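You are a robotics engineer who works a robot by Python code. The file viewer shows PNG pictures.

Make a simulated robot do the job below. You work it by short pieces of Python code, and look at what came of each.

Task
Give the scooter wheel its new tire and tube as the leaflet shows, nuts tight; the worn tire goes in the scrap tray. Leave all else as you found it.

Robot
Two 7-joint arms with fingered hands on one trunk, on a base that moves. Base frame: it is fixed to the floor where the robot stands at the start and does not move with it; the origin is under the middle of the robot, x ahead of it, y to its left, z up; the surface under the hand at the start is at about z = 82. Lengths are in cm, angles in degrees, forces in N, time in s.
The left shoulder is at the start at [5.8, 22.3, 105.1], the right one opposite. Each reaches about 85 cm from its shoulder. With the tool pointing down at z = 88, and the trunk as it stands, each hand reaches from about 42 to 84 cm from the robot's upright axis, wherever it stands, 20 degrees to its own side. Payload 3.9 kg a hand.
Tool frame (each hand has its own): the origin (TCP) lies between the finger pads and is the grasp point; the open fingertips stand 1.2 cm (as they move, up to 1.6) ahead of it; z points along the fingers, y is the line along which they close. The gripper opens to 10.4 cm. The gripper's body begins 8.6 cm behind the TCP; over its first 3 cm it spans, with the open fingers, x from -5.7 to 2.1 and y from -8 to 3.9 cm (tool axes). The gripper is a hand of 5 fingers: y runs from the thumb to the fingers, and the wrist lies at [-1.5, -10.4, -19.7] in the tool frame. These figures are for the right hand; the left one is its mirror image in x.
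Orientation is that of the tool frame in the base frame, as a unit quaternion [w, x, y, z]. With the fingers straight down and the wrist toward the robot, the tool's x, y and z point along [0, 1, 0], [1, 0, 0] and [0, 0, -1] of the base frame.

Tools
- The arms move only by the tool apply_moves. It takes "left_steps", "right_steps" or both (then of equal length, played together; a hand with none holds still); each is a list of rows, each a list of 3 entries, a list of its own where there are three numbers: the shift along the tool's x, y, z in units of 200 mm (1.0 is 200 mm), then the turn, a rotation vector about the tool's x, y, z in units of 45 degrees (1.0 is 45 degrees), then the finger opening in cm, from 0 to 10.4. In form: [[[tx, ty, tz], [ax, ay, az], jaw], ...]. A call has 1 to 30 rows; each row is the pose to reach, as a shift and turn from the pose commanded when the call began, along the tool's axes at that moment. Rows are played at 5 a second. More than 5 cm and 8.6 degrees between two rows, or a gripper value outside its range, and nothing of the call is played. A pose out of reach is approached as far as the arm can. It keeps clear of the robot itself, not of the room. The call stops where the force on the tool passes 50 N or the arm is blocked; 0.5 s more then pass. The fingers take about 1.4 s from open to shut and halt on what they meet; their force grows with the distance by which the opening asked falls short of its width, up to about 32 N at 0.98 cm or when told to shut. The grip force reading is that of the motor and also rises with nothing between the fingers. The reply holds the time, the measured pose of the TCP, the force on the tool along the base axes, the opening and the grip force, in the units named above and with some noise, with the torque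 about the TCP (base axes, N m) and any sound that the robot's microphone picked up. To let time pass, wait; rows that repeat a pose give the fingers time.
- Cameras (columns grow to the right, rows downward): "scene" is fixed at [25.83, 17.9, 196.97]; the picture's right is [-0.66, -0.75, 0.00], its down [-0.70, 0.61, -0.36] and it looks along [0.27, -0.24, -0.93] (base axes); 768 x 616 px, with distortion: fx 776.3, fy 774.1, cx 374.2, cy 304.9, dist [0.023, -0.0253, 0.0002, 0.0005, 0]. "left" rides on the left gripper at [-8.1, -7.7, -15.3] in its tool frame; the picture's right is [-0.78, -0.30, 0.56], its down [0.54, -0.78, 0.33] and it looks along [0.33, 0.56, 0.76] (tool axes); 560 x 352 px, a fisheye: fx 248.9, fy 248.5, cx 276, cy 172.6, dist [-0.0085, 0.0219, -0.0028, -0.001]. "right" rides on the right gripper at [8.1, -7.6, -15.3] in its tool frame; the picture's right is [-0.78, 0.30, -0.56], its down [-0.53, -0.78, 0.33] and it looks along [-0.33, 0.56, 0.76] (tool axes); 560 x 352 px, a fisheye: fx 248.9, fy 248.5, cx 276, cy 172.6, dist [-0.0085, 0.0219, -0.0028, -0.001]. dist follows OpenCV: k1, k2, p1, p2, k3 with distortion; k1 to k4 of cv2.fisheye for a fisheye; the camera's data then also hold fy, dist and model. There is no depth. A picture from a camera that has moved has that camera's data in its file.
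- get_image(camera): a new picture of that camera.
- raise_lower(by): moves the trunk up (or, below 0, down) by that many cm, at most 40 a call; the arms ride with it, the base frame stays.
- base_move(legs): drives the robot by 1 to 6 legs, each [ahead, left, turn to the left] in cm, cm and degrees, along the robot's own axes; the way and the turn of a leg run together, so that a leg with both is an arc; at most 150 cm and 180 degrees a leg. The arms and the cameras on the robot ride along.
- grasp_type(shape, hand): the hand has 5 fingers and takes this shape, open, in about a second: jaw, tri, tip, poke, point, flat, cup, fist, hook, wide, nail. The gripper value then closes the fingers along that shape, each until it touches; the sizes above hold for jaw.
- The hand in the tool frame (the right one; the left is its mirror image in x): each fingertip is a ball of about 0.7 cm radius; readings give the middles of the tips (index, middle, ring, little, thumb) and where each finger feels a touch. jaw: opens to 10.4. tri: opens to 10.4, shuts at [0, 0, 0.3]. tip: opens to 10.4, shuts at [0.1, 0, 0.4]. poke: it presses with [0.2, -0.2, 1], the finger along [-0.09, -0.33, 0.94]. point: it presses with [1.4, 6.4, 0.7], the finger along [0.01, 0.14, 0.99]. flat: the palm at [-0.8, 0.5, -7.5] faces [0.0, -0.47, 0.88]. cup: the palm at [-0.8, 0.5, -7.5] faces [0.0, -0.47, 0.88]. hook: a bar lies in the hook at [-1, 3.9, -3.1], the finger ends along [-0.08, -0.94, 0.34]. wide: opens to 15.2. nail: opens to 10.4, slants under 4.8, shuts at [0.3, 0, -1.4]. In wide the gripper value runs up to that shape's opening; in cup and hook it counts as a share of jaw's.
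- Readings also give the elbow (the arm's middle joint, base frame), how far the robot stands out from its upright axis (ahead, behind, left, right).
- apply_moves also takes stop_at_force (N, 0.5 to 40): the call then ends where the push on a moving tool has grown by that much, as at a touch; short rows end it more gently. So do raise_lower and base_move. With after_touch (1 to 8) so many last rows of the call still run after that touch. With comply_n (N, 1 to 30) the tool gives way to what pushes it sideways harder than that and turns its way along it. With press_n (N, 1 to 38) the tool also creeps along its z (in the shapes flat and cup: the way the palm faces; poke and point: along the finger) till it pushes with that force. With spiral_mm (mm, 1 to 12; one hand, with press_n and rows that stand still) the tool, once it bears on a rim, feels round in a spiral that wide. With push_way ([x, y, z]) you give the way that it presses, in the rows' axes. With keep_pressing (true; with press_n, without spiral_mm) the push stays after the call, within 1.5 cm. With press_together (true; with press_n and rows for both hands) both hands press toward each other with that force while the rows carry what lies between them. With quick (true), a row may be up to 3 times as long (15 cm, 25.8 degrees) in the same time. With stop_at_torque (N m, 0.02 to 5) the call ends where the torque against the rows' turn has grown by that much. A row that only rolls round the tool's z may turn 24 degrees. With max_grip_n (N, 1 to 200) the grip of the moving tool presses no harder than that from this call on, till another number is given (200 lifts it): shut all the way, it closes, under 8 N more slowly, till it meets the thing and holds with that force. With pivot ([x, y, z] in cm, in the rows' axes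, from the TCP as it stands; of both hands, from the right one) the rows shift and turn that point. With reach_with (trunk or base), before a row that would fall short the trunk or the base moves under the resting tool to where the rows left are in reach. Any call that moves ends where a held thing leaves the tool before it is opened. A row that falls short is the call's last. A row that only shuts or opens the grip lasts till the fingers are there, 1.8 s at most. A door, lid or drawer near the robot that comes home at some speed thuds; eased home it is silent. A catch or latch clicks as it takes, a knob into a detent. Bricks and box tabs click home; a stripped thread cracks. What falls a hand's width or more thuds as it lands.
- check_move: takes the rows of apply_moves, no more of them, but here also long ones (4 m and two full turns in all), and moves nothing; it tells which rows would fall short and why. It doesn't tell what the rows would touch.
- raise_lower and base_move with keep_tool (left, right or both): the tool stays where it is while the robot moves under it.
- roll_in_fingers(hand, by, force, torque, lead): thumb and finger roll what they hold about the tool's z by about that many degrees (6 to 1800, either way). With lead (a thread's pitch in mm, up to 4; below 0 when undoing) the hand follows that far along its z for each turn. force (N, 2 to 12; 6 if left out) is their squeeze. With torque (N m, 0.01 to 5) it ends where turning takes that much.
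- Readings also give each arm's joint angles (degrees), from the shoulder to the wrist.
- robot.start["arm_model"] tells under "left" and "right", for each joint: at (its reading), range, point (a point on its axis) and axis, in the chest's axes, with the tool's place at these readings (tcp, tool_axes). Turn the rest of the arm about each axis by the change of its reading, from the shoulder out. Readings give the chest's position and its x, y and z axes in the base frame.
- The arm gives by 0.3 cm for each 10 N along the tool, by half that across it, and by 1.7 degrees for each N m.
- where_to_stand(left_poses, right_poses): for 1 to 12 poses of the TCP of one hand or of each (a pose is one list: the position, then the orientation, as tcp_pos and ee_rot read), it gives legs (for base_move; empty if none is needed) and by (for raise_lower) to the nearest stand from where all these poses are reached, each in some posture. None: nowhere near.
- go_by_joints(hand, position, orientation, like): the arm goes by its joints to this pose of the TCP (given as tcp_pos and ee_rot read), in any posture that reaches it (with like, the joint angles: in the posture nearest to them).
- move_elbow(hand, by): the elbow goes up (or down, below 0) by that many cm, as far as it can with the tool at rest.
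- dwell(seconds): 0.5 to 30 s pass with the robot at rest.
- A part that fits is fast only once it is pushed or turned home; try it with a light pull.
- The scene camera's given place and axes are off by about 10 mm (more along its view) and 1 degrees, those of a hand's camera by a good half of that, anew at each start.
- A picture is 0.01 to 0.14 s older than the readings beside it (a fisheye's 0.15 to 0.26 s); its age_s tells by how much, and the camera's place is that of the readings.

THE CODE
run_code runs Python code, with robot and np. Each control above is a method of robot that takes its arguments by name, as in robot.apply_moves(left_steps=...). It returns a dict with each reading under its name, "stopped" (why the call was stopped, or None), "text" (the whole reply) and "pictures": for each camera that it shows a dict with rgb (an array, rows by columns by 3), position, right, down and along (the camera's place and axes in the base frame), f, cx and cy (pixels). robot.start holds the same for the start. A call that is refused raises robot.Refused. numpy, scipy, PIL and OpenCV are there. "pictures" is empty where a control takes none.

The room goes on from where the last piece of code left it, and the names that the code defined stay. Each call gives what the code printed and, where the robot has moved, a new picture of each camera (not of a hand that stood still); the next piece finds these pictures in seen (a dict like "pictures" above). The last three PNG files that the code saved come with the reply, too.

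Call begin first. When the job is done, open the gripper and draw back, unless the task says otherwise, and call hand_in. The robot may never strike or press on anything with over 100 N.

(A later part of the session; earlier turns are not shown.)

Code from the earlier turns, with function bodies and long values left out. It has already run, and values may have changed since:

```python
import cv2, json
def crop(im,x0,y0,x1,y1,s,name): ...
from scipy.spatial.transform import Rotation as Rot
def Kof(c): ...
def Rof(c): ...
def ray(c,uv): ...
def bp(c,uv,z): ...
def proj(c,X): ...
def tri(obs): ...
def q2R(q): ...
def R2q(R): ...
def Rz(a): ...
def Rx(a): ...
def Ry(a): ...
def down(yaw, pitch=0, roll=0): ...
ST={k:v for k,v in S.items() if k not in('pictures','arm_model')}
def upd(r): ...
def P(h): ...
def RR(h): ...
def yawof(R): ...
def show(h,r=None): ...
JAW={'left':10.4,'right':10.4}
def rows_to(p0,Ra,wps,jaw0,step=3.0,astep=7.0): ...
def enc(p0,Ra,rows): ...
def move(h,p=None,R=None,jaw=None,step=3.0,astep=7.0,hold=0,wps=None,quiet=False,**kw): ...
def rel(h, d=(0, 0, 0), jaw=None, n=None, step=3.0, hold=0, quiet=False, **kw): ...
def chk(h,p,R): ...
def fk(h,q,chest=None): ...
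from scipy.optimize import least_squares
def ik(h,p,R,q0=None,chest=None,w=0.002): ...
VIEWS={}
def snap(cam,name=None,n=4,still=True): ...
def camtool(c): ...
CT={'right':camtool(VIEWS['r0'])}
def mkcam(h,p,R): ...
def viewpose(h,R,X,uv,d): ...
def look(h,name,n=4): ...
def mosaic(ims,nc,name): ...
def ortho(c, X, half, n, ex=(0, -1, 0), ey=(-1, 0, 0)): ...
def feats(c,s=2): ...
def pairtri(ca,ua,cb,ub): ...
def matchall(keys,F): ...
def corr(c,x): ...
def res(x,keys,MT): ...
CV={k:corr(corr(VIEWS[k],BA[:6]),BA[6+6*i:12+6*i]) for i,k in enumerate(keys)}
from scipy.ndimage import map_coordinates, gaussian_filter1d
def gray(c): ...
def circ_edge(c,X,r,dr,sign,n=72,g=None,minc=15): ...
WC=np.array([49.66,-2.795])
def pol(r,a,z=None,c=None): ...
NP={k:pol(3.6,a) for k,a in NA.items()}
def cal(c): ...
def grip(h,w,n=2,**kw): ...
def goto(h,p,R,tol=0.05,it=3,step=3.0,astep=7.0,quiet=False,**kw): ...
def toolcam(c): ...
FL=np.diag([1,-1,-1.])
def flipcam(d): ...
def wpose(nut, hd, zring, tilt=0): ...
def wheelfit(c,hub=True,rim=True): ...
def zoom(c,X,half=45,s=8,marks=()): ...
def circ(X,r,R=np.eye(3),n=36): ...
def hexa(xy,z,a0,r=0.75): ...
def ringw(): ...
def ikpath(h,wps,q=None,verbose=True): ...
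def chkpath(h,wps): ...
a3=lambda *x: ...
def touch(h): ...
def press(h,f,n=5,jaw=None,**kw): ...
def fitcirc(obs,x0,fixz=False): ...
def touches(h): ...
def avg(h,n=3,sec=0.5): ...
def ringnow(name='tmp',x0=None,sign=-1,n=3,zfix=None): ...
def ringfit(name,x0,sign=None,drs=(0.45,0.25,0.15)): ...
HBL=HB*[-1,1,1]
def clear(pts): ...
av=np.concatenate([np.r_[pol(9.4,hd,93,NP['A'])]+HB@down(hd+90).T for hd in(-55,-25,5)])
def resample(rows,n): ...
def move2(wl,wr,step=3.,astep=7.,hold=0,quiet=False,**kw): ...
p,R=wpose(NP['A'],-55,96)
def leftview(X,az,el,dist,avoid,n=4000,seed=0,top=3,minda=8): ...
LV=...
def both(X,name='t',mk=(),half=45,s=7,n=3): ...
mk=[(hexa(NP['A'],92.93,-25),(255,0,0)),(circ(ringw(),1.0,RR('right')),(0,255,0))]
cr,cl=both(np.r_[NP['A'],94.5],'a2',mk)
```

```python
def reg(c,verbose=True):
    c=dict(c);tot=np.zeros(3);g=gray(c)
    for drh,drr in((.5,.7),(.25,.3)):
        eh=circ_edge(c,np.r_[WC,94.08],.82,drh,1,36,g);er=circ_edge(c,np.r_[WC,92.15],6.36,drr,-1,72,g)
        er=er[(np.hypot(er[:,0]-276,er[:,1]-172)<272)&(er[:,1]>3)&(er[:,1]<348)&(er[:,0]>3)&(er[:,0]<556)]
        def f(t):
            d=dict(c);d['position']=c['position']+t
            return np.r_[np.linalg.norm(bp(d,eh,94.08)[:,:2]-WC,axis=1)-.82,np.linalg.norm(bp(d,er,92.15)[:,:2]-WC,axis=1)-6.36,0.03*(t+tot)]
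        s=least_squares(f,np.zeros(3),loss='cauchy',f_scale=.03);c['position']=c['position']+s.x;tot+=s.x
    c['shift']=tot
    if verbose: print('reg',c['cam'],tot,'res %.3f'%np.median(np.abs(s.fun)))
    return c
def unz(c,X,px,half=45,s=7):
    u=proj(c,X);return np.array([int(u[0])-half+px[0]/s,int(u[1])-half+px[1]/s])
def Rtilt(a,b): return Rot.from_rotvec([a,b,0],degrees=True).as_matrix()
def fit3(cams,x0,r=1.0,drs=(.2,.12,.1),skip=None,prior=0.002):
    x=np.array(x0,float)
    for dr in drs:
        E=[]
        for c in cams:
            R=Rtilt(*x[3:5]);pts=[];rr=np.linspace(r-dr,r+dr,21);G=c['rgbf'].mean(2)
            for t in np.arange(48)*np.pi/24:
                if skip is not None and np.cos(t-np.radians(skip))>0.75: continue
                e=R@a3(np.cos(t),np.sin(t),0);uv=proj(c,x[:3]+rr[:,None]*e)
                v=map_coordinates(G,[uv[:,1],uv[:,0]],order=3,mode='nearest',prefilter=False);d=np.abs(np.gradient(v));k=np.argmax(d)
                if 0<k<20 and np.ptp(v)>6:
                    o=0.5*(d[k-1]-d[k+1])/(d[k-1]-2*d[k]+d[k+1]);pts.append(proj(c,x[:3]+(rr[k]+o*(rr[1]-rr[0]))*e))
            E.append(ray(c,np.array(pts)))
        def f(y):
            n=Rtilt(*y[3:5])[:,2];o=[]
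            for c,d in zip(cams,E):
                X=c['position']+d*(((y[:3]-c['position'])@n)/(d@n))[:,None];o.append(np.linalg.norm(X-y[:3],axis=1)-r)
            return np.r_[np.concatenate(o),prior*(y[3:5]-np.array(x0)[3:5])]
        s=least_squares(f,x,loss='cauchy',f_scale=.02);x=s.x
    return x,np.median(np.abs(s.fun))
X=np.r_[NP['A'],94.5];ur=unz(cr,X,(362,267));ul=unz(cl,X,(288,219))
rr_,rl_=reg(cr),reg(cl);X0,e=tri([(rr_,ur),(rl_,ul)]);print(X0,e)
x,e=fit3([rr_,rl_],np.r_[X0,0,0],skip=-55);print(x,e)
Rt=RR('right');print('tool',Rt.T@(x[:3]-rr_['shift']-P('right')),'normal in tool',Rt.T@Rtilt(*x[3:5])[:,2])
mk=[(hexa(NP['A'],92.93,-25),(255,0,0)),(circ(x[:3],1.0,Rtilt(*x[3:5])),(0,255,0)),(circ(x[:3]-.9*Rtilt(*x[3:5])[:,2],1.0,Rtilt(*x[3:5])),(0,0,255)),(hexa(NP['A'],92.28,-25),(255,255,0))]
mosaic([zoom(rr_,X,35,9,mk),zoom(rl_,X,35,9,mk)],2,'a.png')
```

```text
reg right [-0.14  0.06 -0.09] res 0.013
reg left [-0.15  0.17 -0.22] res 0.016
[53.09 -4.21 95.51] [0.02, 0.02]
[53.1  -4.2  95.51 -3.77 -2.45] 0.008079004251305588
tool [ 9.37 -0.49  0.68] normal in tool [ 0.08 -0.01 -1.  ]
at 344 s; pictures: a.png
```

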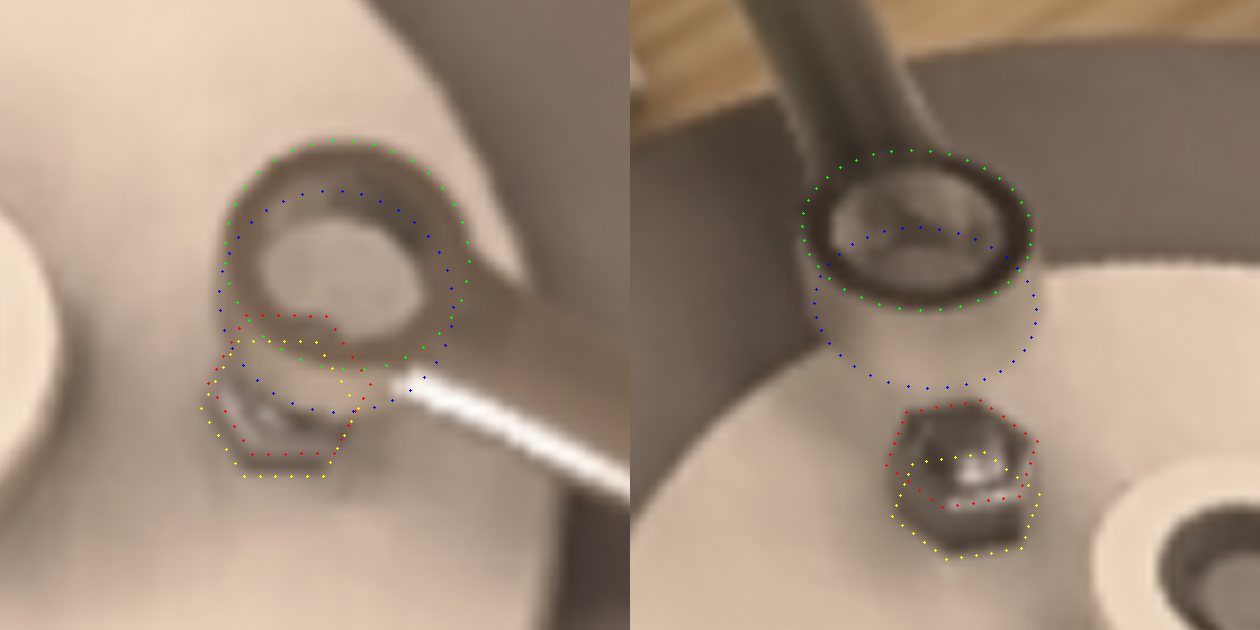

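```python
WS=dict(c=Rt.T@(x[:3]-rr_['shift']-P('right')),n=Rt.T@Rtilt(*x[3:5])[:,2],shift=rr_['shift'])
PIN=a3(0,0.07,0.38)
def wstate():
    R=RR('right');c=P('right')+WS['shift']+R@WS['c'];n=R@WS['n'];d=R@(PIN-(WS['c']-0.48*WS['n']))
    return c,n,float(np.degrees(np.arctan2(d[1],d[0])))
def tilt_ab(n): return [-np.degrees(np.arcsin(n[1])),np.degrees(np.arcsin(n[0]))]
def wmeasure(nut=None,a0=-25,draw=True,drs=(.3,.18,.1),n=2,guess=None):
    cr=reg(cal(snap('right','t',n)),False);cl=reg(cal(snap('left','tl',n)),False);WS['shift']=cr['shift'];CV['t']=cr;CV['tl']=cl
    c,nn,hd=wstate()
    if guess is not None: c=guess
    x,e=fit3([cr,cl],np.r_[c,tilt_ab(nn)],drs=drs,skip=hd,prior=0.006);R=RR('right');Rn=Rtilt(*x[3:5])
    WS['c']=R.T@(x[:3]-cr['shift']-P('right'));WS['n']=R.T@Rn[:,2];c,nn,hd=wstate()
    dv=np.r_[pol(1,hd,c=[0,0]),0];nv=np.r_[pol(1,hd+90,c=[0,0]),0];b=c-0.97*nn
    print('ring bottom',b,'off',(b[:2]-nut) if nut is not None else '','hd %.1f droop %.1f roll %.1f'%(hd,-np.degrees(nn@dv),np.degrees(nn@nv)),'tool',WS['c'],'res %.3f'%e,'shift',cr['shift'],cl['shift'])
    if draw:
        mk=[(circ(c,1.0,Rn),(0,255,0)),(circ(b,1.0,Rn),(0,0,255))]
        if nut is not None: mk+=[(hexa(nut,92.95,a0),(255,0,0)),(circ(np.r_[nut,93.3],.35,n=18),(255,255,0))]
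        mosaic([zoom(cr,c-.5*nn,28,8,mk),zoom(cl,c-.5*nn,28,8,mk)],2,'a.png')
    return b,hd
def wtarget(xy,zb,hd,droop=2.,roll=0.):
    c,n,h0=wstate()
    def frame(n,h):
        d=np.r_[pol(1,h,c=[0,0]),0];d=d-n*(d@n);d/=np.linalg.norm(d);return np.c_[d,np.cross(n,d),n]
    dv=np.r_[pol(1,hd,c=[0,0]),0];nv=np.r_[pol(1,hd+90,c=[0,0]),0];n2=a3(0,0,1)-dv*np.radians(droop)+nv*np.radians(roll);n2/=np.linalg.norm(n2)
    D=frame(n2,hd)@frame(n,h0).T;R=D@RR('right');c2=np.r_[xy[:2],zb]+0.97*n2
    return c2-R@WS['c']-WS['shift'],R
p,R=wtarget(NP['A'],93.6,-55);move('right',p,R,step=.5,astep=2,hold=2);wmeasure(NP['A'])
p,R=wtarget(NP['A'],93.15,-55);move('right',p,R,step=.3,astep=2,hold=2);wmeasure(NP['A']);print(touch('right'))
```

```text
right p [ 58.26 -12.13  94.85] yaw 31.4 z [-0.02  0.02 -1.  ] F [ 0.1  0.4 -0.5] T [-0.01  0.03  0.02] w 0.85 gf 5.8 stop: None
ring bottom [52.84 -4.28 93.51] off [-0.09  0.03] hd -55.9 droop 2.1 roll 0.1 tool [ 9.46 -0.36  0.81] res 0.011 shift [-0.18 -0.02  0.12] [-0.16  0.01 -0.28]
right p [ 58.42 -12.03  94.41] yaw 32.5 z [-0.02  0.03 -1.  ] F [ 0.   1.2 -1. ] T [-0.03 -0.01 -0.03] w 0.91 gf 5.9 stop: None
ring bottom [53.21 -4.17 92.93] off [0.28 0.13] hd -56.6 droop 2.9 roll -1.2 tool [ 9.37 -0.09  0.81] res 0.010 shift [-0.13  0.02 -0.04] [-0.15  0.02 -0.28]
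right_touch: [[0.89, 0.74, 0.36], [-0.97, 0.76, 0.26], -, -, [0.11, -0.71, 0.17]]
at 346 s; pictures: scene, right, a.png
```

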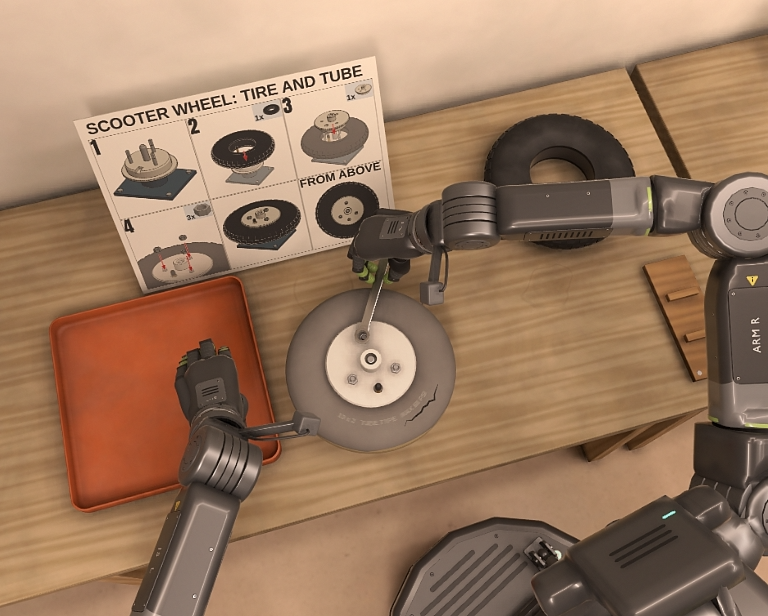

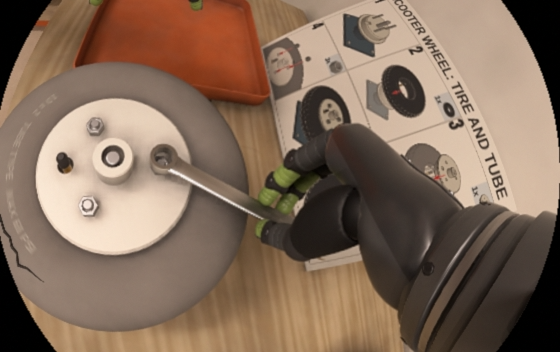

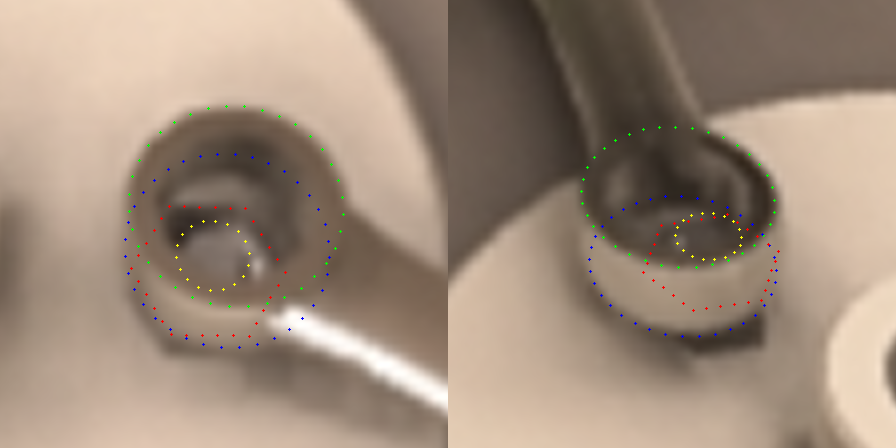

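```python
def wstep(nut,zb,hd,droop=2.,gain=1.,a0=-25,rot=True):
    p,R=wtarget(nut,zb,hd,droop)
    if not rot:
        c,n,h=wstate();p=P('right')+np.r_[nut,zb]-(c-.97*n);R=RR('right')
    p=P('right')+(p-P('right'))*gain;R=RR('right')@Rot.from_rotvec(Rot.from_matrix(RR('right').T@R).as_rotvec()*gain).as_matrix()
    move('right',p,R,step=.2,astep=1,hold=3);return wmeasure(nut,a0)
upd(robot.dwell(seconds=.5));b,hd=wmeasure(NP['A'])
for i in range(3):
    b,hd=wstep(NP['A'],92.9,-55,2.5,gain=.8)
    if np.linalg.norm(b[:2]-NP['A'])<0.06: break
```

```text
ring bottom [53.19 -4.15 92.91] off [0.26 0.15] hd -56.9 droop 3.0 roll -0.5 tool [ 9.38 -0.06  0.84] res 0.010 shift [-0.17  0.01 -0.04] [-0.17  0.02 -0.27]
right p [ 58.43 -12.01  94.31] yaw 33.5 z [-0.03  0.04 -1.  ] F [ 0.  -0.1 -0.6] T [0.01 0.01 0.02] w 0.81 gf 6.0 stop: None
ring bottom [53.02 -4.25 92.9 ] off [0.09 0.05] hd -53.7 droop 2.2 roll -0.2 tool [ 9.41 -0.39  0.92] res 0.009 shift [0.1  0.13 0.03] [-0.18  0.01 -0.27]
right p [ 58.35 -12.25  94.25] yaw 32.6 z [-0.04  0.03 -1.  ] F [ 0.3  0.6 -0.2] T [-0.01 -0.01 -0.03] w 0.93 gf 6.0 stop: None
ring bottom [52.74 -4.53 92.93] off [-0.19 -0.22] hd -53.1 droop 2.4 roll 1.6 tool [ 9.45 -0.62  0.77] res 0.008 shift [ 0.02  0.13 -0.03] [-0.18  0.02 -0.26]
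right p [ 58.18 -12.16  94.34] yaw 31.4 z [-0.02  0.05 -1.  ] F [ 0.2  0.8 -0.4] T [0.01 0.03 0.03] w 0.93 gf 5.7 stop: None
ring bottom [52.74 -4.51 92.91] off [-0.19 -0.21] hd -54.0 droop 2.4 roll -0.1 tool [ 9.22 -0.66  0.84] res 0.007 shift [-0.08  0.13 -0.04] [-0.16  0.03 -0.26]
at 350 s; pictures: scene, a.png
```

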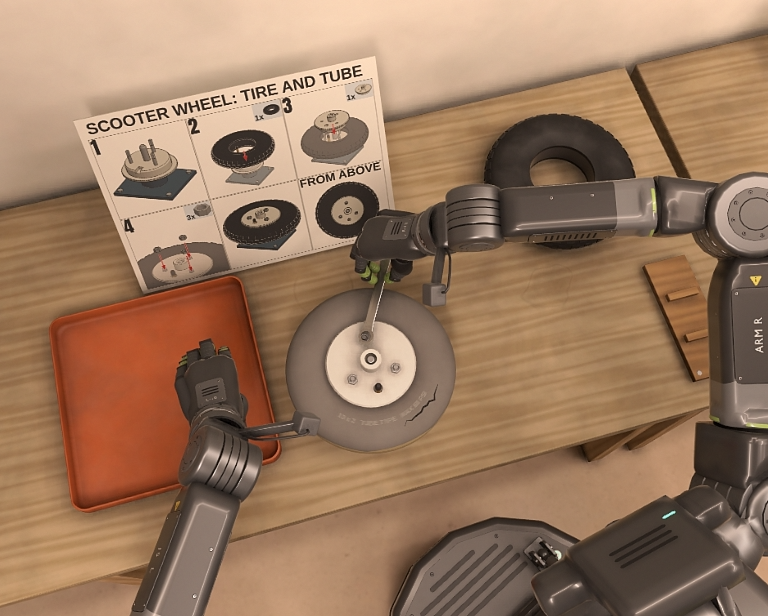

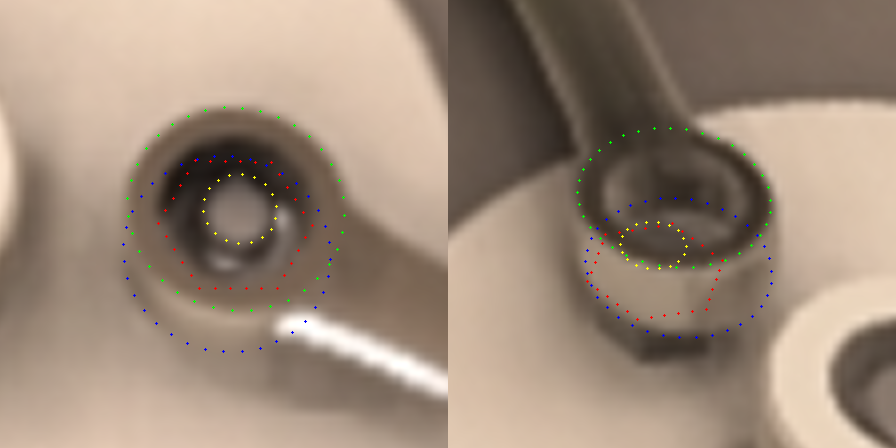

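```python
def creep(nut,n=8,mx=0.08,dz=0.,a0=-25,zstop=92.75):
    b,hd=wmeasure(nut,a0,draw=False)
    for i in range(n):
        d=nut-b[:2];L=np.linalg.norm(d);d=d*min(1,mx/max(L,1e-6))
        rel('right',np.r_[d,dz if L<0.15 else 0],n=1,hold=3,quiet=True);b,hd=wmeasure(nut,a0)
        if b[2]<zstop: break
    show('right');return b,hd
creep(NP['A'],8,dz=-0.05)
```

```text
ring bottom [52.74 -4.51 92.91] off [-0.19 -0.21] hd -54.0 droop 2.4 roll -0.0 tool [ 9.22 -0.66  0.84] res 0.007 shift [-0.08  0.13 -0.04] [-0.16  0.03 -0.26]
ring bottom [52.91 -4.27 92.91] off [-0.02  0.03] hd -54.5 droop 2.6 roll -0.2 tool [ 9.41 -0.61  0.73] res 0.011 shift [ 0.04  0.09 -0.03] [-0.17  0.02 -0.27]
ring bottom [52.91 -4.26 92.89] off [-0.01  0.04] hd -54.6 droop 2.8 roll 0.1 tool [ 9.41 -0.58  0.73] res 0.011 shift [ 0.03  0.09 -0.03] [-0.17  0.02 -0.27]
ring bottom [52.92 -4.35 92.91] off [-0.   -0.05] hd -54.7 droop 1.7 roll 1.3 tool [ 9.35 -0.55  0.73] res 0.008 shift [ 0.04  0.09 -0.05] [-0.17  0.02 -0.27]
ring bottom [52.87 -4.25 92.9 ] off [-0.06  0.05] hd -53.8 droop 2.1 roll 1.4 tool [ 9.39 -0.7   0.83] res 0.010 shift [ 0.08  0.09 -0.07] [-0.17  0.02 -0.27]
ring bottom [52.94 -4.34 92.9 ] off [ 0.02 -0.04] hd -54.1 droop 1.6 roll 1.0 tool [ 9.29 -0.63  0.78] res 0.009 shift [-0.08  0.07 -0.03] [-0.17  0.02 -0.27]
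ring bottom [52.93 -4.31 92.9 ] off [ 0. -0.] hd -54.7 droop 1.1 roll 1.1 tool [ 9.41 -0.56  0.53] res 0.011 shift [-0.01  0.07 -0.09] [-0.17  0.03 -0.27]
ring bottom [52.97 -4.3  92.9 ] off [0.05 0.  ] hd -54.8 droop 3.3 roll 0.5 tool [ 9.29 -0.53  0.67] res 0.010 shift [-0.11  0.16 -0.05] [-0.18  0.02 -0.27]
ring bottom [52.91 -4.25 92.88] off [-0.02  0.06] hd -55.4 droop 0.8 roll 0.7 tool [ 9.43 -0.45  0.54] res 0.009 shift [-0.01  0.02  0.01] [-0.17  0.02 -0.27]
right p [ 58.23 -12.08  93.93] yaw 31.4 z [-0.02  0.05 -1.  ] F [ 0.3  0.7 -0.4] T [ 0.03  0.01 -0.02] w 0.93 gf 6.0 stop: None
at 357 s; pictures: scene, right, a.png
```

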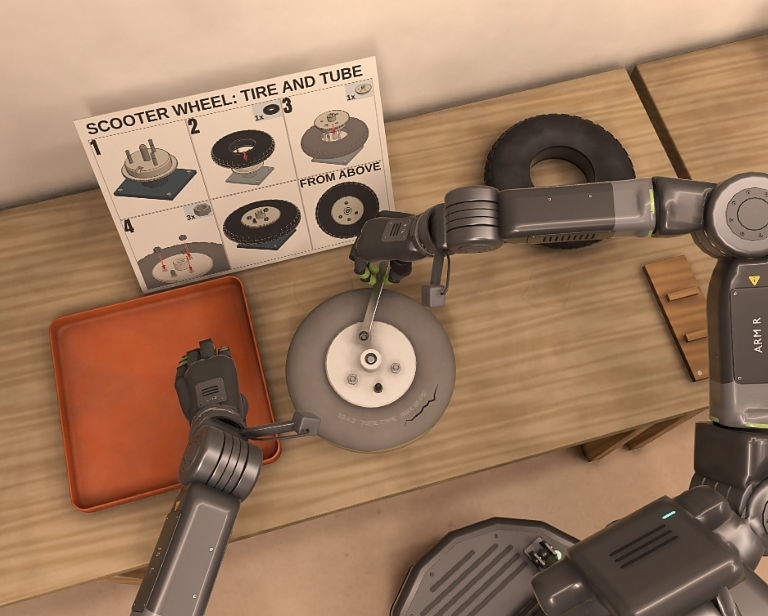

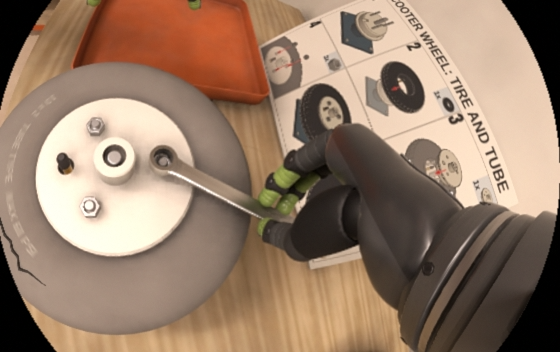

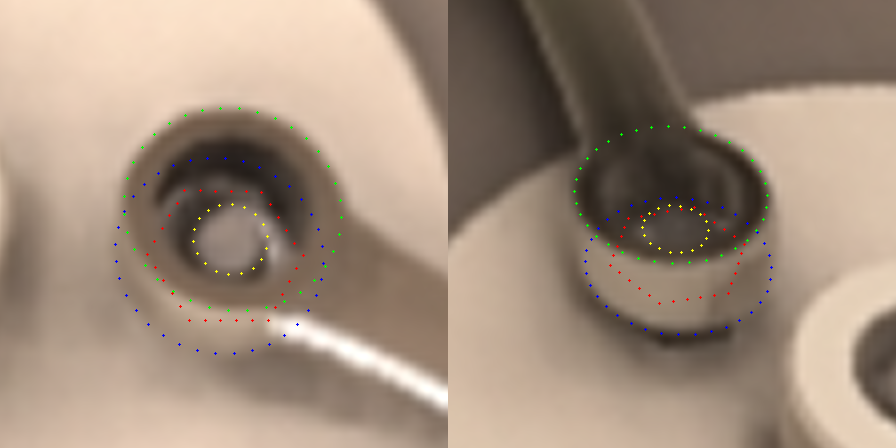

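```python
for nm,x0 in(('h2',a3(9.39,-.48,-.12)),):
    c=flipcam(toolcam(VIEWS[nm]));X=FL@x0;e=circ_edge(c,X,0.7,0.22,1,144);x,_=fitcirc([(c,e)],np.r_[X,.7],True)
    p=bp(c,e,X[2])[:,:2]-x[:2];th=np.arctan2(p[:,1],p[:,0]);r=np.linalg.norm(p,axis=1)-x[3];z=np.mean(np.clip(r,-.08,.08)*np.exp(12j*th))*2
    print(x,abs(z).round(3),(np.degrees(np.angle(z))/12).round(1),'handle at',np.degrees(np.arctan2(x[1]+.07,x[0])))
def swing(deg,ctr=None,dxy=(0,0),dz=0,astep=1.,hold=2,quiet=True,**kw):
    c,n,h=wstate();ctr=(c-.97*n)[:2] if ctr is None else ctr
    C=np.r_[ctr,0]-WS['shift']*[1,1,0];p0,R0_=P('right'),RR('right');n=max(1,int(np.ceil(abs(deg)/astep)))
    rows=[(C+Rz(deg*i/n)@(p0-C)+np.r_[dxy,dz]*i/n,Rz(deg*i/n)@R0_,JAW['right']) for i in range(1,n+1)];rows+=[rows[-1]]*hold
    r=upd(robot.apply_moves(right_steps=enc(p0,R0_,rows),**kw))
    if not quiet: show('right')
    return r
b,hd=wmeasure(NP['A'],draw=False)
for i in range(6):
    swing(-2.5,dxy=np.clip(NP['A']-b[:2],-.06,.06)*.7);b,hd=wmeasure(NP['A'])
    if b[2]<92.8: break
show('right')
```

```text
[9.39 0.5  0.12 0.69] 0.007 0.6 handle at 3.4972254970200027
ring bottom [52.91 -4.25 92.88] off [-0.02  0.06] hd -55.4 droop 0.8 roll 0.8 tool [ 9.43 -0.45  0.54] res 0.008 shift [-0.01  0.02  0.02] [-0.17  0.02 -0.27]
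ring bottom [53.03 -4.32 92.52] off [ 0.1  -0.01] hd -57.0 droop 4.3 roll -0.8 tool [ 9.33 -0.6   0.69] res 0.013 shift [-0.01  0.12 -0.12] [-0.2   0.03 -0.26]
right p [ 58.03 -12.28  93.96] yaw 28.9 z [-0.01  0.04 -1.  ] F [ 0.1 -0.6 -1.4] T [ 0.01 -0.02  0.  ] w 0.92 gf 5.4 stop: None
at 359 s; pictures: scene, right, a.png
```

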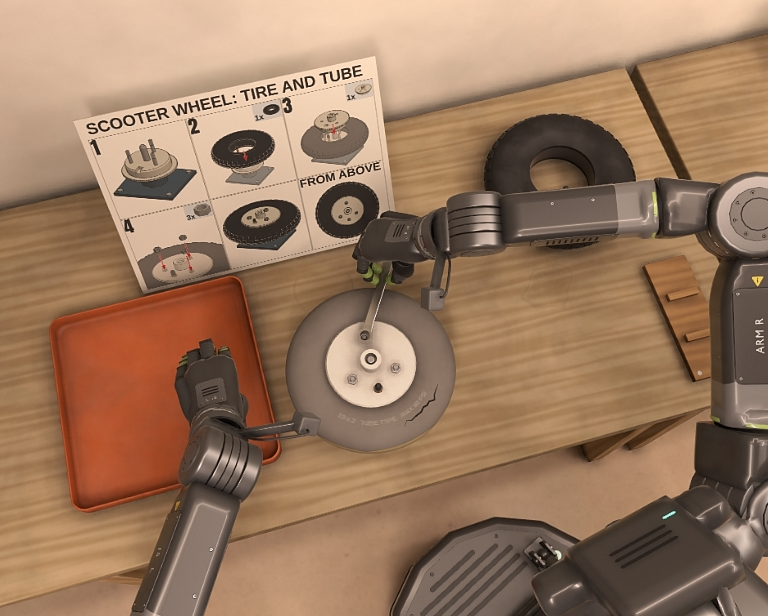

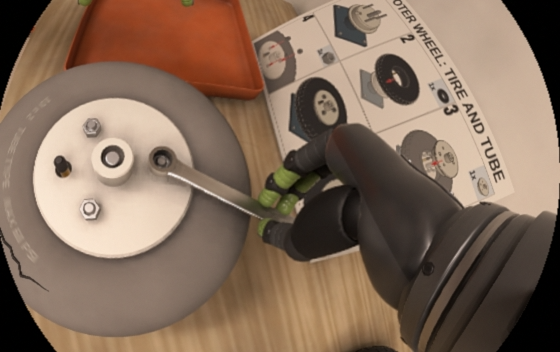

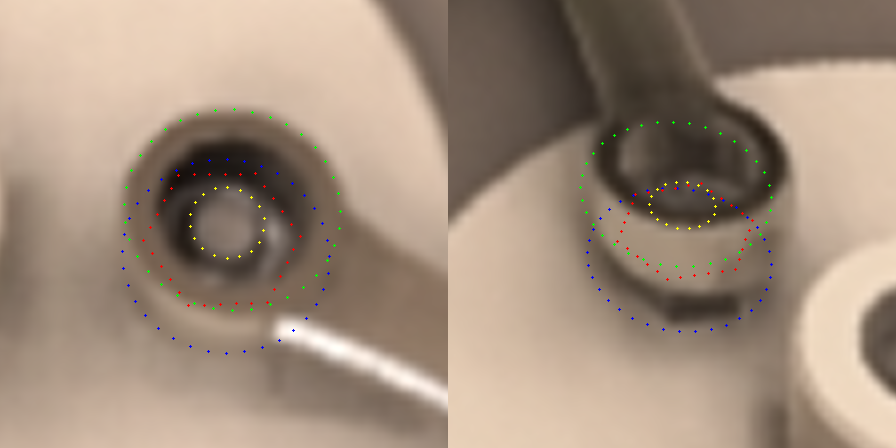

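```python
def coarse(cams,c0,nrm,hd,span=0.6,st=0.08):
    g=np.arange(-span,span+1e-6,st);G=np.stack(np.meshgrid(g,g,g,indexing='ij'),-1).reshape(-1,3);Rn=Rtilt(*tilt_ab(nrm))
    t=np.arange(32)*np.pi/16;t=t[np.cos(t-np.radians(hd))<0.75];e=np.c_[np.cos(t),np.sin(t),0*t]@Rn.T;tot=np.zeros(len(G))
    for c in cams:
        im=cv2.GaussianBlur(c['rgbf'].mean(2),(0,0),0.5);u0=proj(c,c0);J=np.array([(proj(c,c0+0.3*v)-proj(c,c0-0.3*v))/.6 for v in np.eye(3)]);du=G@J
        def val(r):
            uv=proj(c,c0+r*e)[None]+du[:,None];return map_coordinates(im,[uv[...,1],uv[...,0]],order=1,mode='nearest')
        vo,vm,vi=val(1.12),val(0.88),val(0.62)
        tot+=np.minimum(np.abs(vo-vm),30).mean(1)+0.5*np.minimum(np.abs(vi-vm),30).mean(1)-0.7*vm.std(1)
    k=np.argmax(tot);return c0+G[k]
_wm=wmeasure
def wmeasure(nut=None,a0=-25,draw=True,n=2,guess=None,span=0.56):
    cr=reg(cal(snap('right','t',n)),False);cl=reg(cal(snap('left','tl',n)),False);WS['shift']=cr['shift'];CV['t']=cr;CV['tl']=cl
    c,nn,hd=wstate()
    if guess is not None: c=guess
    c=coarse([cr,cl],c,nn,hd,span)
    x,e=fit3([cr,cl],np.r_[c,tilt_ab(nn)],drs=(.15,.1),skip=hd,prior=0.006);R=RR('right');Rn=Rtilt(*x[3:5])
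    WS['c']=R.T@(x[:3]-cr['shift']-P('right'));WS['n']=R.T@Rn[:,2];c,nn,hd=wstate()
    dv=np.r_[pol(1,hd,c=[0,0]),0];nv=np.r_[pol(1,hd+90,c=[0,0]),0];b=c-0.97*nn
    print('zb %.2f'%b[2],'off',(b[:2]-nut) if nut is not None else b,'hd %.1f droop %.1f roll %.1f'%(hd,-np.degrees(nn@dv),np.degrees(nn@nv)),'tool',WS['c'],'res %.3f'%e)
    if draw:
        mk=[(circ(c,1.0,Rn),(0,255,0)),(circ(b,1.0,Rn),(0,0,255))]
        if nut is not None: mk+=[(hexa(nut,92.95,a0),(255,0,0)),(circ(np.r_[nut,93.3],.35,n=18),(255,255,0))]
        mosaic([zoom(cr,c-.5*nn,28,8,mk),zoom(cl,c-.5*nn,28,8,mk)],2,'a.png')
    return b,hd
b,hd=wmeasure(NP['A'],draw=False)
for i in range(5):
    swing(-2.5,dxy=np.clip(NP['A']-b[:2],-.08,.08));b,hd=wmeasure(NP['A'])
    if b[2]<92.8: break
show('right')
```

```text
zb 92.89 off [-0.07 -0.13] hd -55.8 droop 0.6 roll 0.2 tool [ 9.26 -0.78  0.32] res 0.011
zb 92.89 off [-0.15 -0.03] hd -58.7 droop 0.2 roll 0.8 tool [ 9.26 -0.7   0.55] res 0.007
zb 92.89 off [-0.1 -0.1] hd -60.9 droop 0.0 roll 0.8 tool [ 9.29 -0.76  0.55] res 0.008
zb 92.89 off [0.18 0.07] hd -64.5 droop 2.6 roll 1.2 tool [ 9.44 -0.59  0.69] res 0.011
zb 92.87 off [0.16 0.03] hd -67.3 droop 0.8 roll 0.8 tool [ 9.34 -0.59  0.57] res 0.008
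zb 92.88 off [0.04 0.01] hd -68.6 droop 1.7 roll 0.3 tool [ 9.19 -0.76  0.63] res 0.010
right p [ 56.21 -13.    94.01] yaw 16.2 z [-0.    0.04 -1.  ] F [-0.5 -0.4 -0.8] T [ 0.01 -0.01 -0.02] w 0.88 gf 6.3 stop: None
at 364 s; pictures: scene, right, a.png
```

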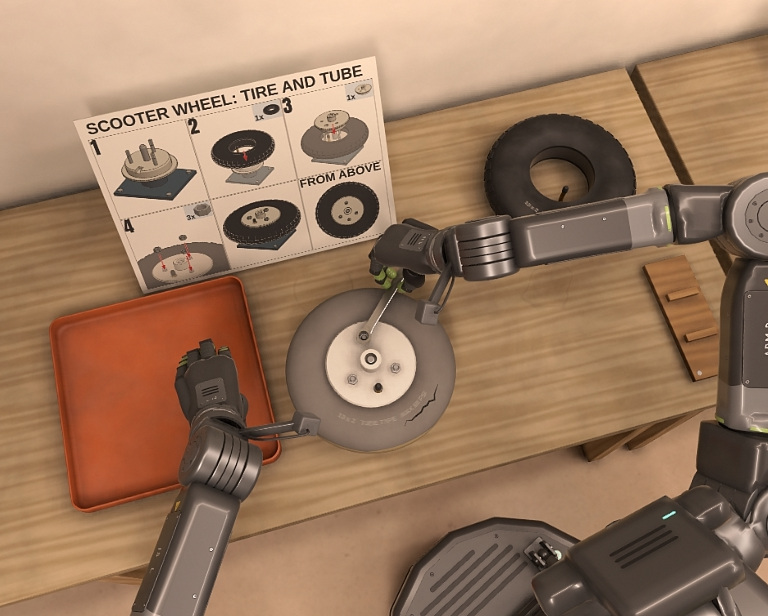

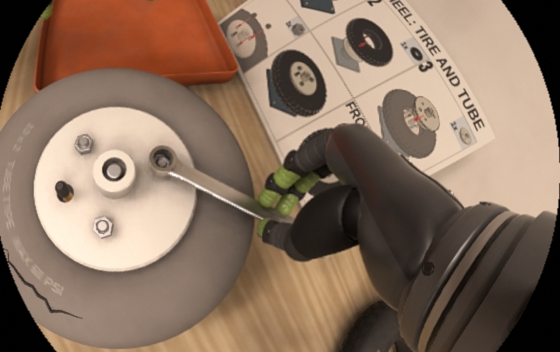

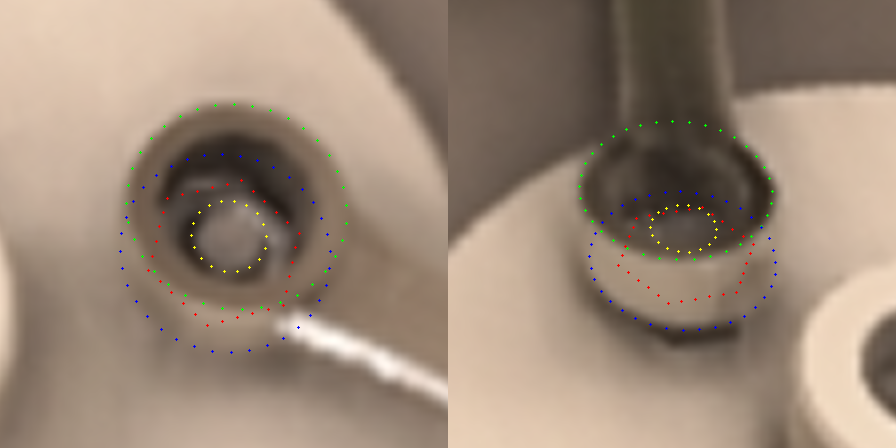

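```python
def wiggle(r0=0.1,turns=2,dz=-0.15,yaw=0.,n=24,ctr=(0,0),ycyc=1):
    c,nn,h=wstate();C=(c-.97*nn)*[1,1,0]-WS['shift']*[1,1,0];p0,R0_=P('right'),RR('right');rows=[]
    for i in range(1,n+1):
        t=i/n;r=r0*np.sin(np.pi*t)**.6;a=2*np.pi*turns*t;y=yaw*np.sin(2*np.pi*t*ycyc)
        rows.append((C+Rz(y)@(p0-C)+a3(r*np.cos(a)+ctr[0]*min(1,3*t),r*np.sin(a)+ctr[1]*min(1,3*t),dz*min(1,1.5*t)),Rz(y)@R0_,JAW['right']))
    rows+=[rows[-1]]*2
    return upd(robot.apply_moves(right_steps=enc(p0,R0_,rows)))
swing(-8,astep=1);b,hd=wmeasure(NP['A'])
swing(-85-hd,dxy=np.clip(NP['A']-b[:2],-.1,.1),astep=1);b,hd=wmeasure(NP['A'])
for i in range(2):
    if b[2]<92.8: break
    wiggle(0.08,3,-0.15,yaw=2.5*i,ctr=np.clip(NP['A']-b[:2],-.1,.1)*.7);b,hd=wmeasure(NP['A']);show('right')
print(touch('right'))
```

```text
zb 92.86 off [ 0.03 -0.01] hd -77.5 droop 2.6 roll -0.2 tool [ 9.42 -0.62  0.69] res 0.009
zb 92.47 off [0.02 0.06] hd -85.6 droop -3.8 roll -6.7 tool [ 9.39 -0.56  1.21] res 0.012
right_touch: [[0.9, 0.63, 0.42], [-0.85, 0.79, 0.28], -, -, [0.13, -0.73, 0.25]]
at 368 s; pictures: scene, right, a.png
```

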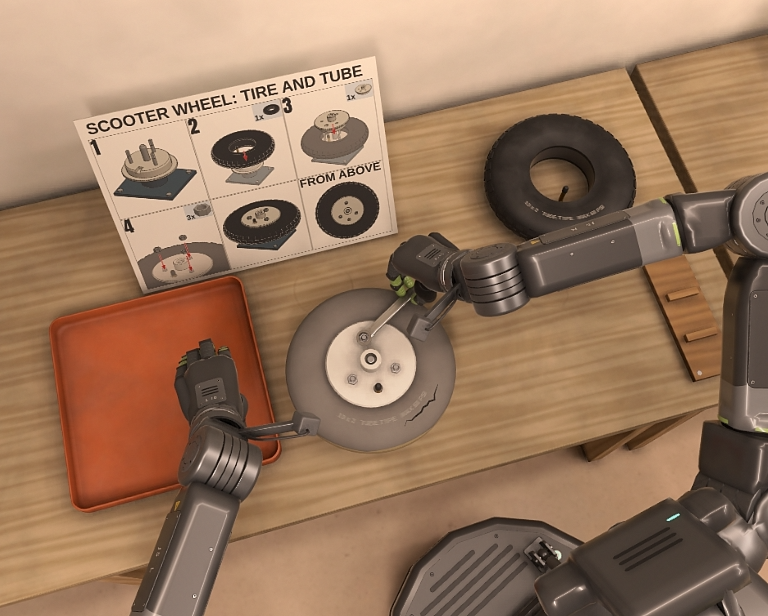

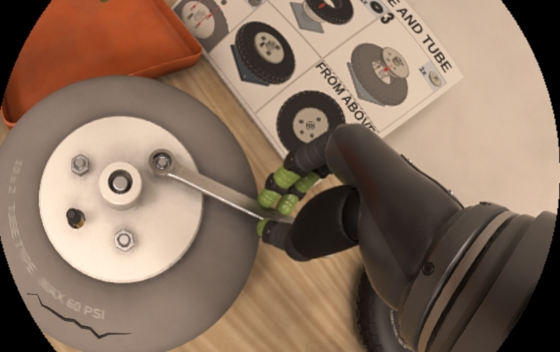

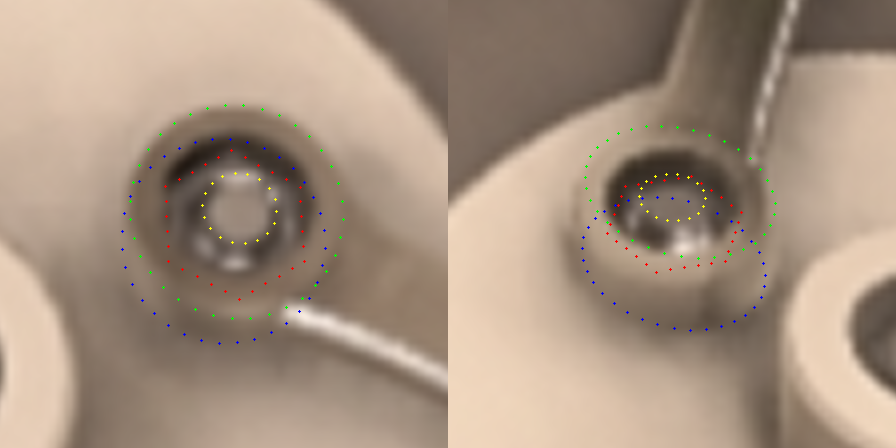

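```python
def nut_torque(nut):
    Fv=np.array(ST.get('right_mean force',ST['right_wrist_force'])) if 'right_mean force' in ST['text'] else np.array(ST['right_wrist_force'])
    r=(P('right')[:2]-nut)/100;return r[0]*Fv[1]-r[1]*Fv[0]+ST['right_wrist_torque'][2],Fv
def handle_hd(nut,cam='right'):
    # heading of the handle from the picture: bright/dark edges are unreliable, so use the pinch
    t=[x for x in touches('right') if x is not None]
    return t
def rep(nut):
    tq,Fv=nut_torque(nut);R=RR('right');d=P('right')[:2]-nut
    print('az %.1f r %.2f z %.2f'%(np.degrees(np.arctan2(d[1],d[0])),np.linalg.norm(d),P('right')[2]),'Tnut %.2f'%tq,'Ftool',R.T@Fv,'Tz',ST['right_wrist_torque'][2],'w',ST['right_gripper_width'],'gf',ST['right_gripper_force'],touch('right')[12:],ST['stopped'] or '')
    return tq
rel('right',[0,0,-0.55],step=.15,hold=3);rep(NP['A'])
grip('right',0,3,max_grip_n=14);rep(NP['A'])
for i in range(7):
    r=swing(2.5,ctr=NP['A'],astep=1.25,hold=3);tq=rep(NP['A'])
    if r['stopped'] or abs(tq)>1.3: break
both(np.r_[NP['A'],93],'t',half=55,s=5);
```

```text
right p [ 53.69 -13.66  93.55] yaw 0.9 z [ 0.01  0.04 -1.  ] F [-0.3 -1.3  0. ] T [ 0.   -0.01 -0.01] w 0.88 gf 6.2 stop: None
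az -85.3 r 9.39 z 93.55 Tnut 0.01 Ftool [-0.21  0.18  0.44] Tz -0.01 w 0.88 gf 6.2  [[0.91, 0.73, 0.35], [-0.98, 0.83, 0.35], -, -, [-0.04, -0.73, 0.32]] 
az -85.3 r 9.36 z 93.57 Tnut -0.04 Ftool [-0.46  0.08  0.48] Tz -0.05 w 0.79 gf 14.6  [[0.93, 0.75, 0.51], [-0.95, 0.79, 0.38], -, -, [-0.03, -0.62, 0.34]] 
az -82.5 r 9.40 z 93.56 Tnut -0.03 Ftool [ 0.1  -0.11  0.72] Tz -0.02 w 0.75 gf 14.0  [[0.89, 0.69, 0.37], [-1.0, 0.91, 0.32], -, -, [0.05, -0.59, 0.3]] 
az -79.9 r 9.36 z 93.52 Tnut -0.05 Ftool [-0.79 -0.01  0.31] Tz -0.04 w 0.74 gf 13.8  [[0.89, 0.68, 0.43], [-0.9, 0.85, 0.25], -, -, [0.01, -0.59, 0.34]] 
az -77.2 r 9.36 z 93.54 Tnut 0.01 Ftool [0.57 0.17 0.74] Tz -0.01 w 0.74 gf 14.1  [[0.93, 0.72, 0.37], [-0.89, 0.79, 0.29], -, -, [0.06, -0.56, 0.26]] 
az -75.4 r 9.39 z 93.49 Tnut 0.03 Ftool [ 0.58 -0.19  0.69] Tz 0.04 w 0.74 gf 14.1  [[0.89, 0.71, 0.37], [-0.9, 0.82, 0.42], -, -, [-0.01, -0.54, 0.29]] 
az -72.6 r 9.41 z 93.56 Tnut -0.03 Ftool [ 1.06 -0.25  0.68] Tz -0.01 w 0.74 gf 13.7  [[0.88, 0.69, 0.46], [-0.92, 0.83, 0.27], -, -, [0.06, -0.64, 0.29]] 
az -70.5 r 9.49 z 93.48 Tnut -0.10 Ftool [ 1.8  -1.01  0.83] Tz -0.02 w 0.75 gf 14.3  [[0.98, 0.53, 0.4], [-0.99, 0.84, 0.3], -, -, [0.03, -0.82, 0.26]] 
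az -67.1 r 9.32 z 93.41 Tnut 0.01 Ftool [ 0.83 -0.24  0.73] Tz 0.03 w 0.76 gf 13.8  [[0.88, 0.62, 0.4], [-1.04, 0.79, 0.25], -, -, [0.09, -0.73, 0.3]]
at 378 s; pictures: scene, right, a.png
```

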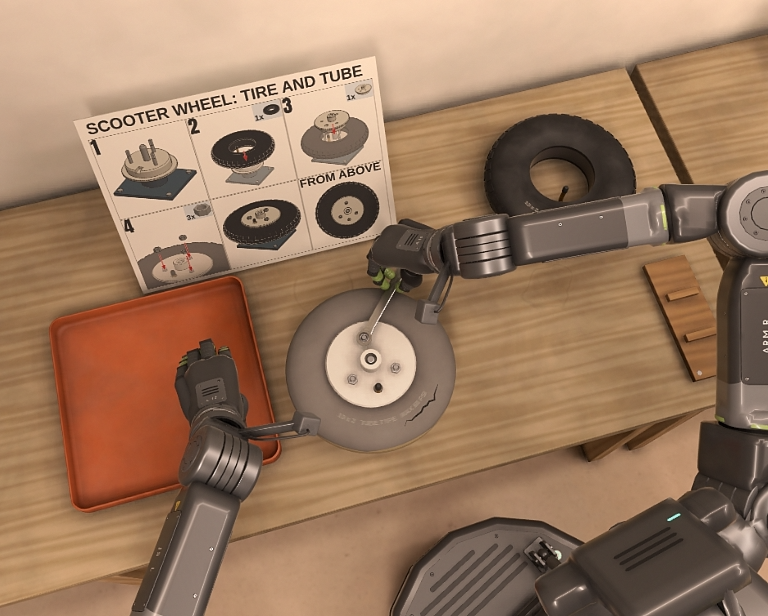

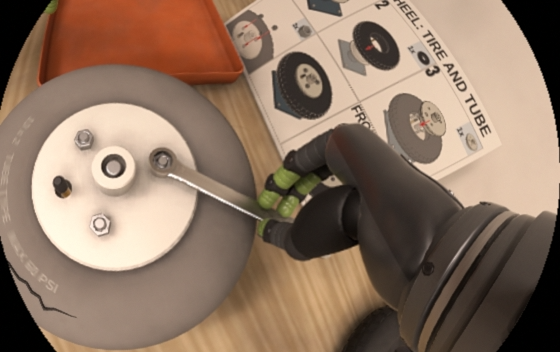

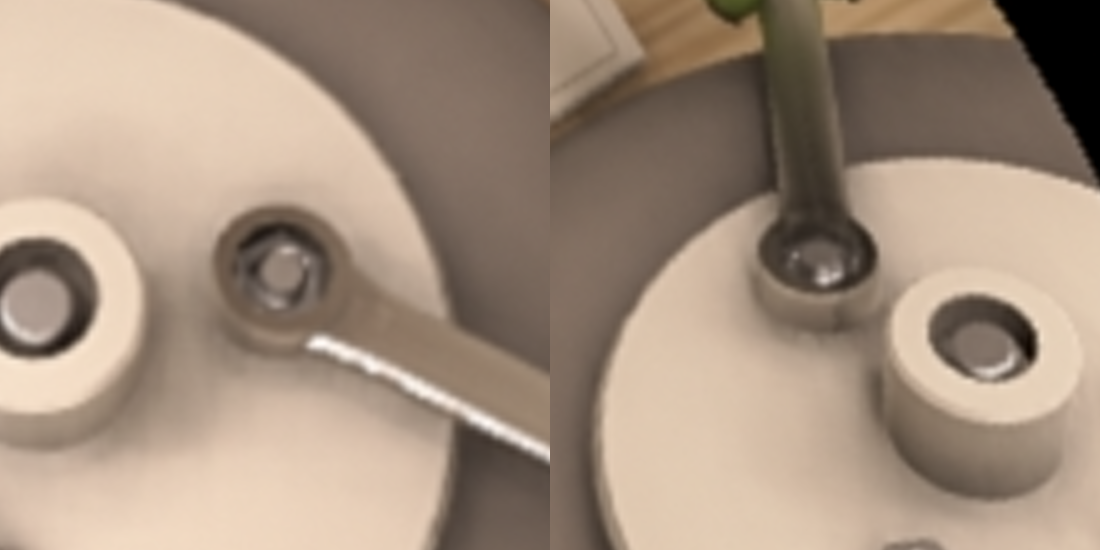

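```python
for i in range(8):
    r=swing(2.5,ctr=NP['A'],astep=1.25,hold=3);tq=rep(NP['A'])
    if r['stopped'] or abs(tq)>1.0: break
cr,cl=both(np.r_[NP['A'],93],'t',half=25,s=10)
```

```text
az -65.6 r 9.43 z 93.53 Tnut 0.01 Ftool [ 1.54 -0.17  0.91] Tz 0.02 w 0.76 gf 14.3  [[0.88, 0.66, 0.35], [-1.04, 0.84, 0.28], -, -, [-0.01, -0.82, 0.26]] 
az -62.5 r 9.35 z 93.35 Tnut -0.04 Ftool [ 0.76 -0.39  0.37] Tz -0.01 w 0.76 gf 13.8  [[0.93, 0.62, 0.41], [-1.03, 0.86, 0.36], -, -, [0.01, -0.64, 0.27]] 
az -60.3 r 9.34 z 93.35 Tnut -0.04 Ftool [-0.   -0.4   0.78] Tz 0.0 w 0.76 gf 13.8  [[0.97, 0.55, 0.4], [-1.0, 0.79, 0.28], -, -, [0.03, -0.61, 0.29]] 
az -57.1 r 9.36 z 93.33 Tnut -0.02 Ftool [-0.05 -0.28  0.31] Tz 0.01 w 0.76 gf 14.1  [[0.87, 0.6, 0.4], [-1.05, 0.76, 0.34], -, -, [-0.02, -0.73, 0.35]] 
az -54.7 r 9.29 z 93.36 Tnut -0.01 Ftool [ 0.5  -0.17  0.53] Tz 0.0 w 0.75 gf 14.3  [[0.9, 0.7, 0.36], [-1.0, 0.77, 0.25], -, -, [0.02, -0.66, 0.21]] 
az -52.9 r 9.33 z 93.34 Tnut 0.02 Ftool [ 0.59 -0.04  0.29] Tz 0.02 w 0.75 gf 14.3  [[0.85, 0.75, 0.34], [-1.02, 0.76, 0.27], -, -, [0.05, -0.7, 0.28]] 
az -49.9 r 9.35 z 93.50 Tnut -0.03 Ftool [ 0.83 -0.21  1.  ] Tz -0.02 w 0.75 gf 14.5  [[0.91, 0.69, 0.4], [-1.01, 0.84, 0.28], -, -, [0.06, -0.67, 0.38]] 
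az -48.0 r 9.43 z 93.42 Tnut -0.00 Ftool [ 0.04 -0.13  0.47] Tz 0.01 w 0.75 gf 14.1  [[0.83, 0.74, 0.33], [-0.92, 0.78, 0.27], -, -, [-0.02, -0.69, 0.34]]
at 387 s; pictures: scene, right, a.png
```

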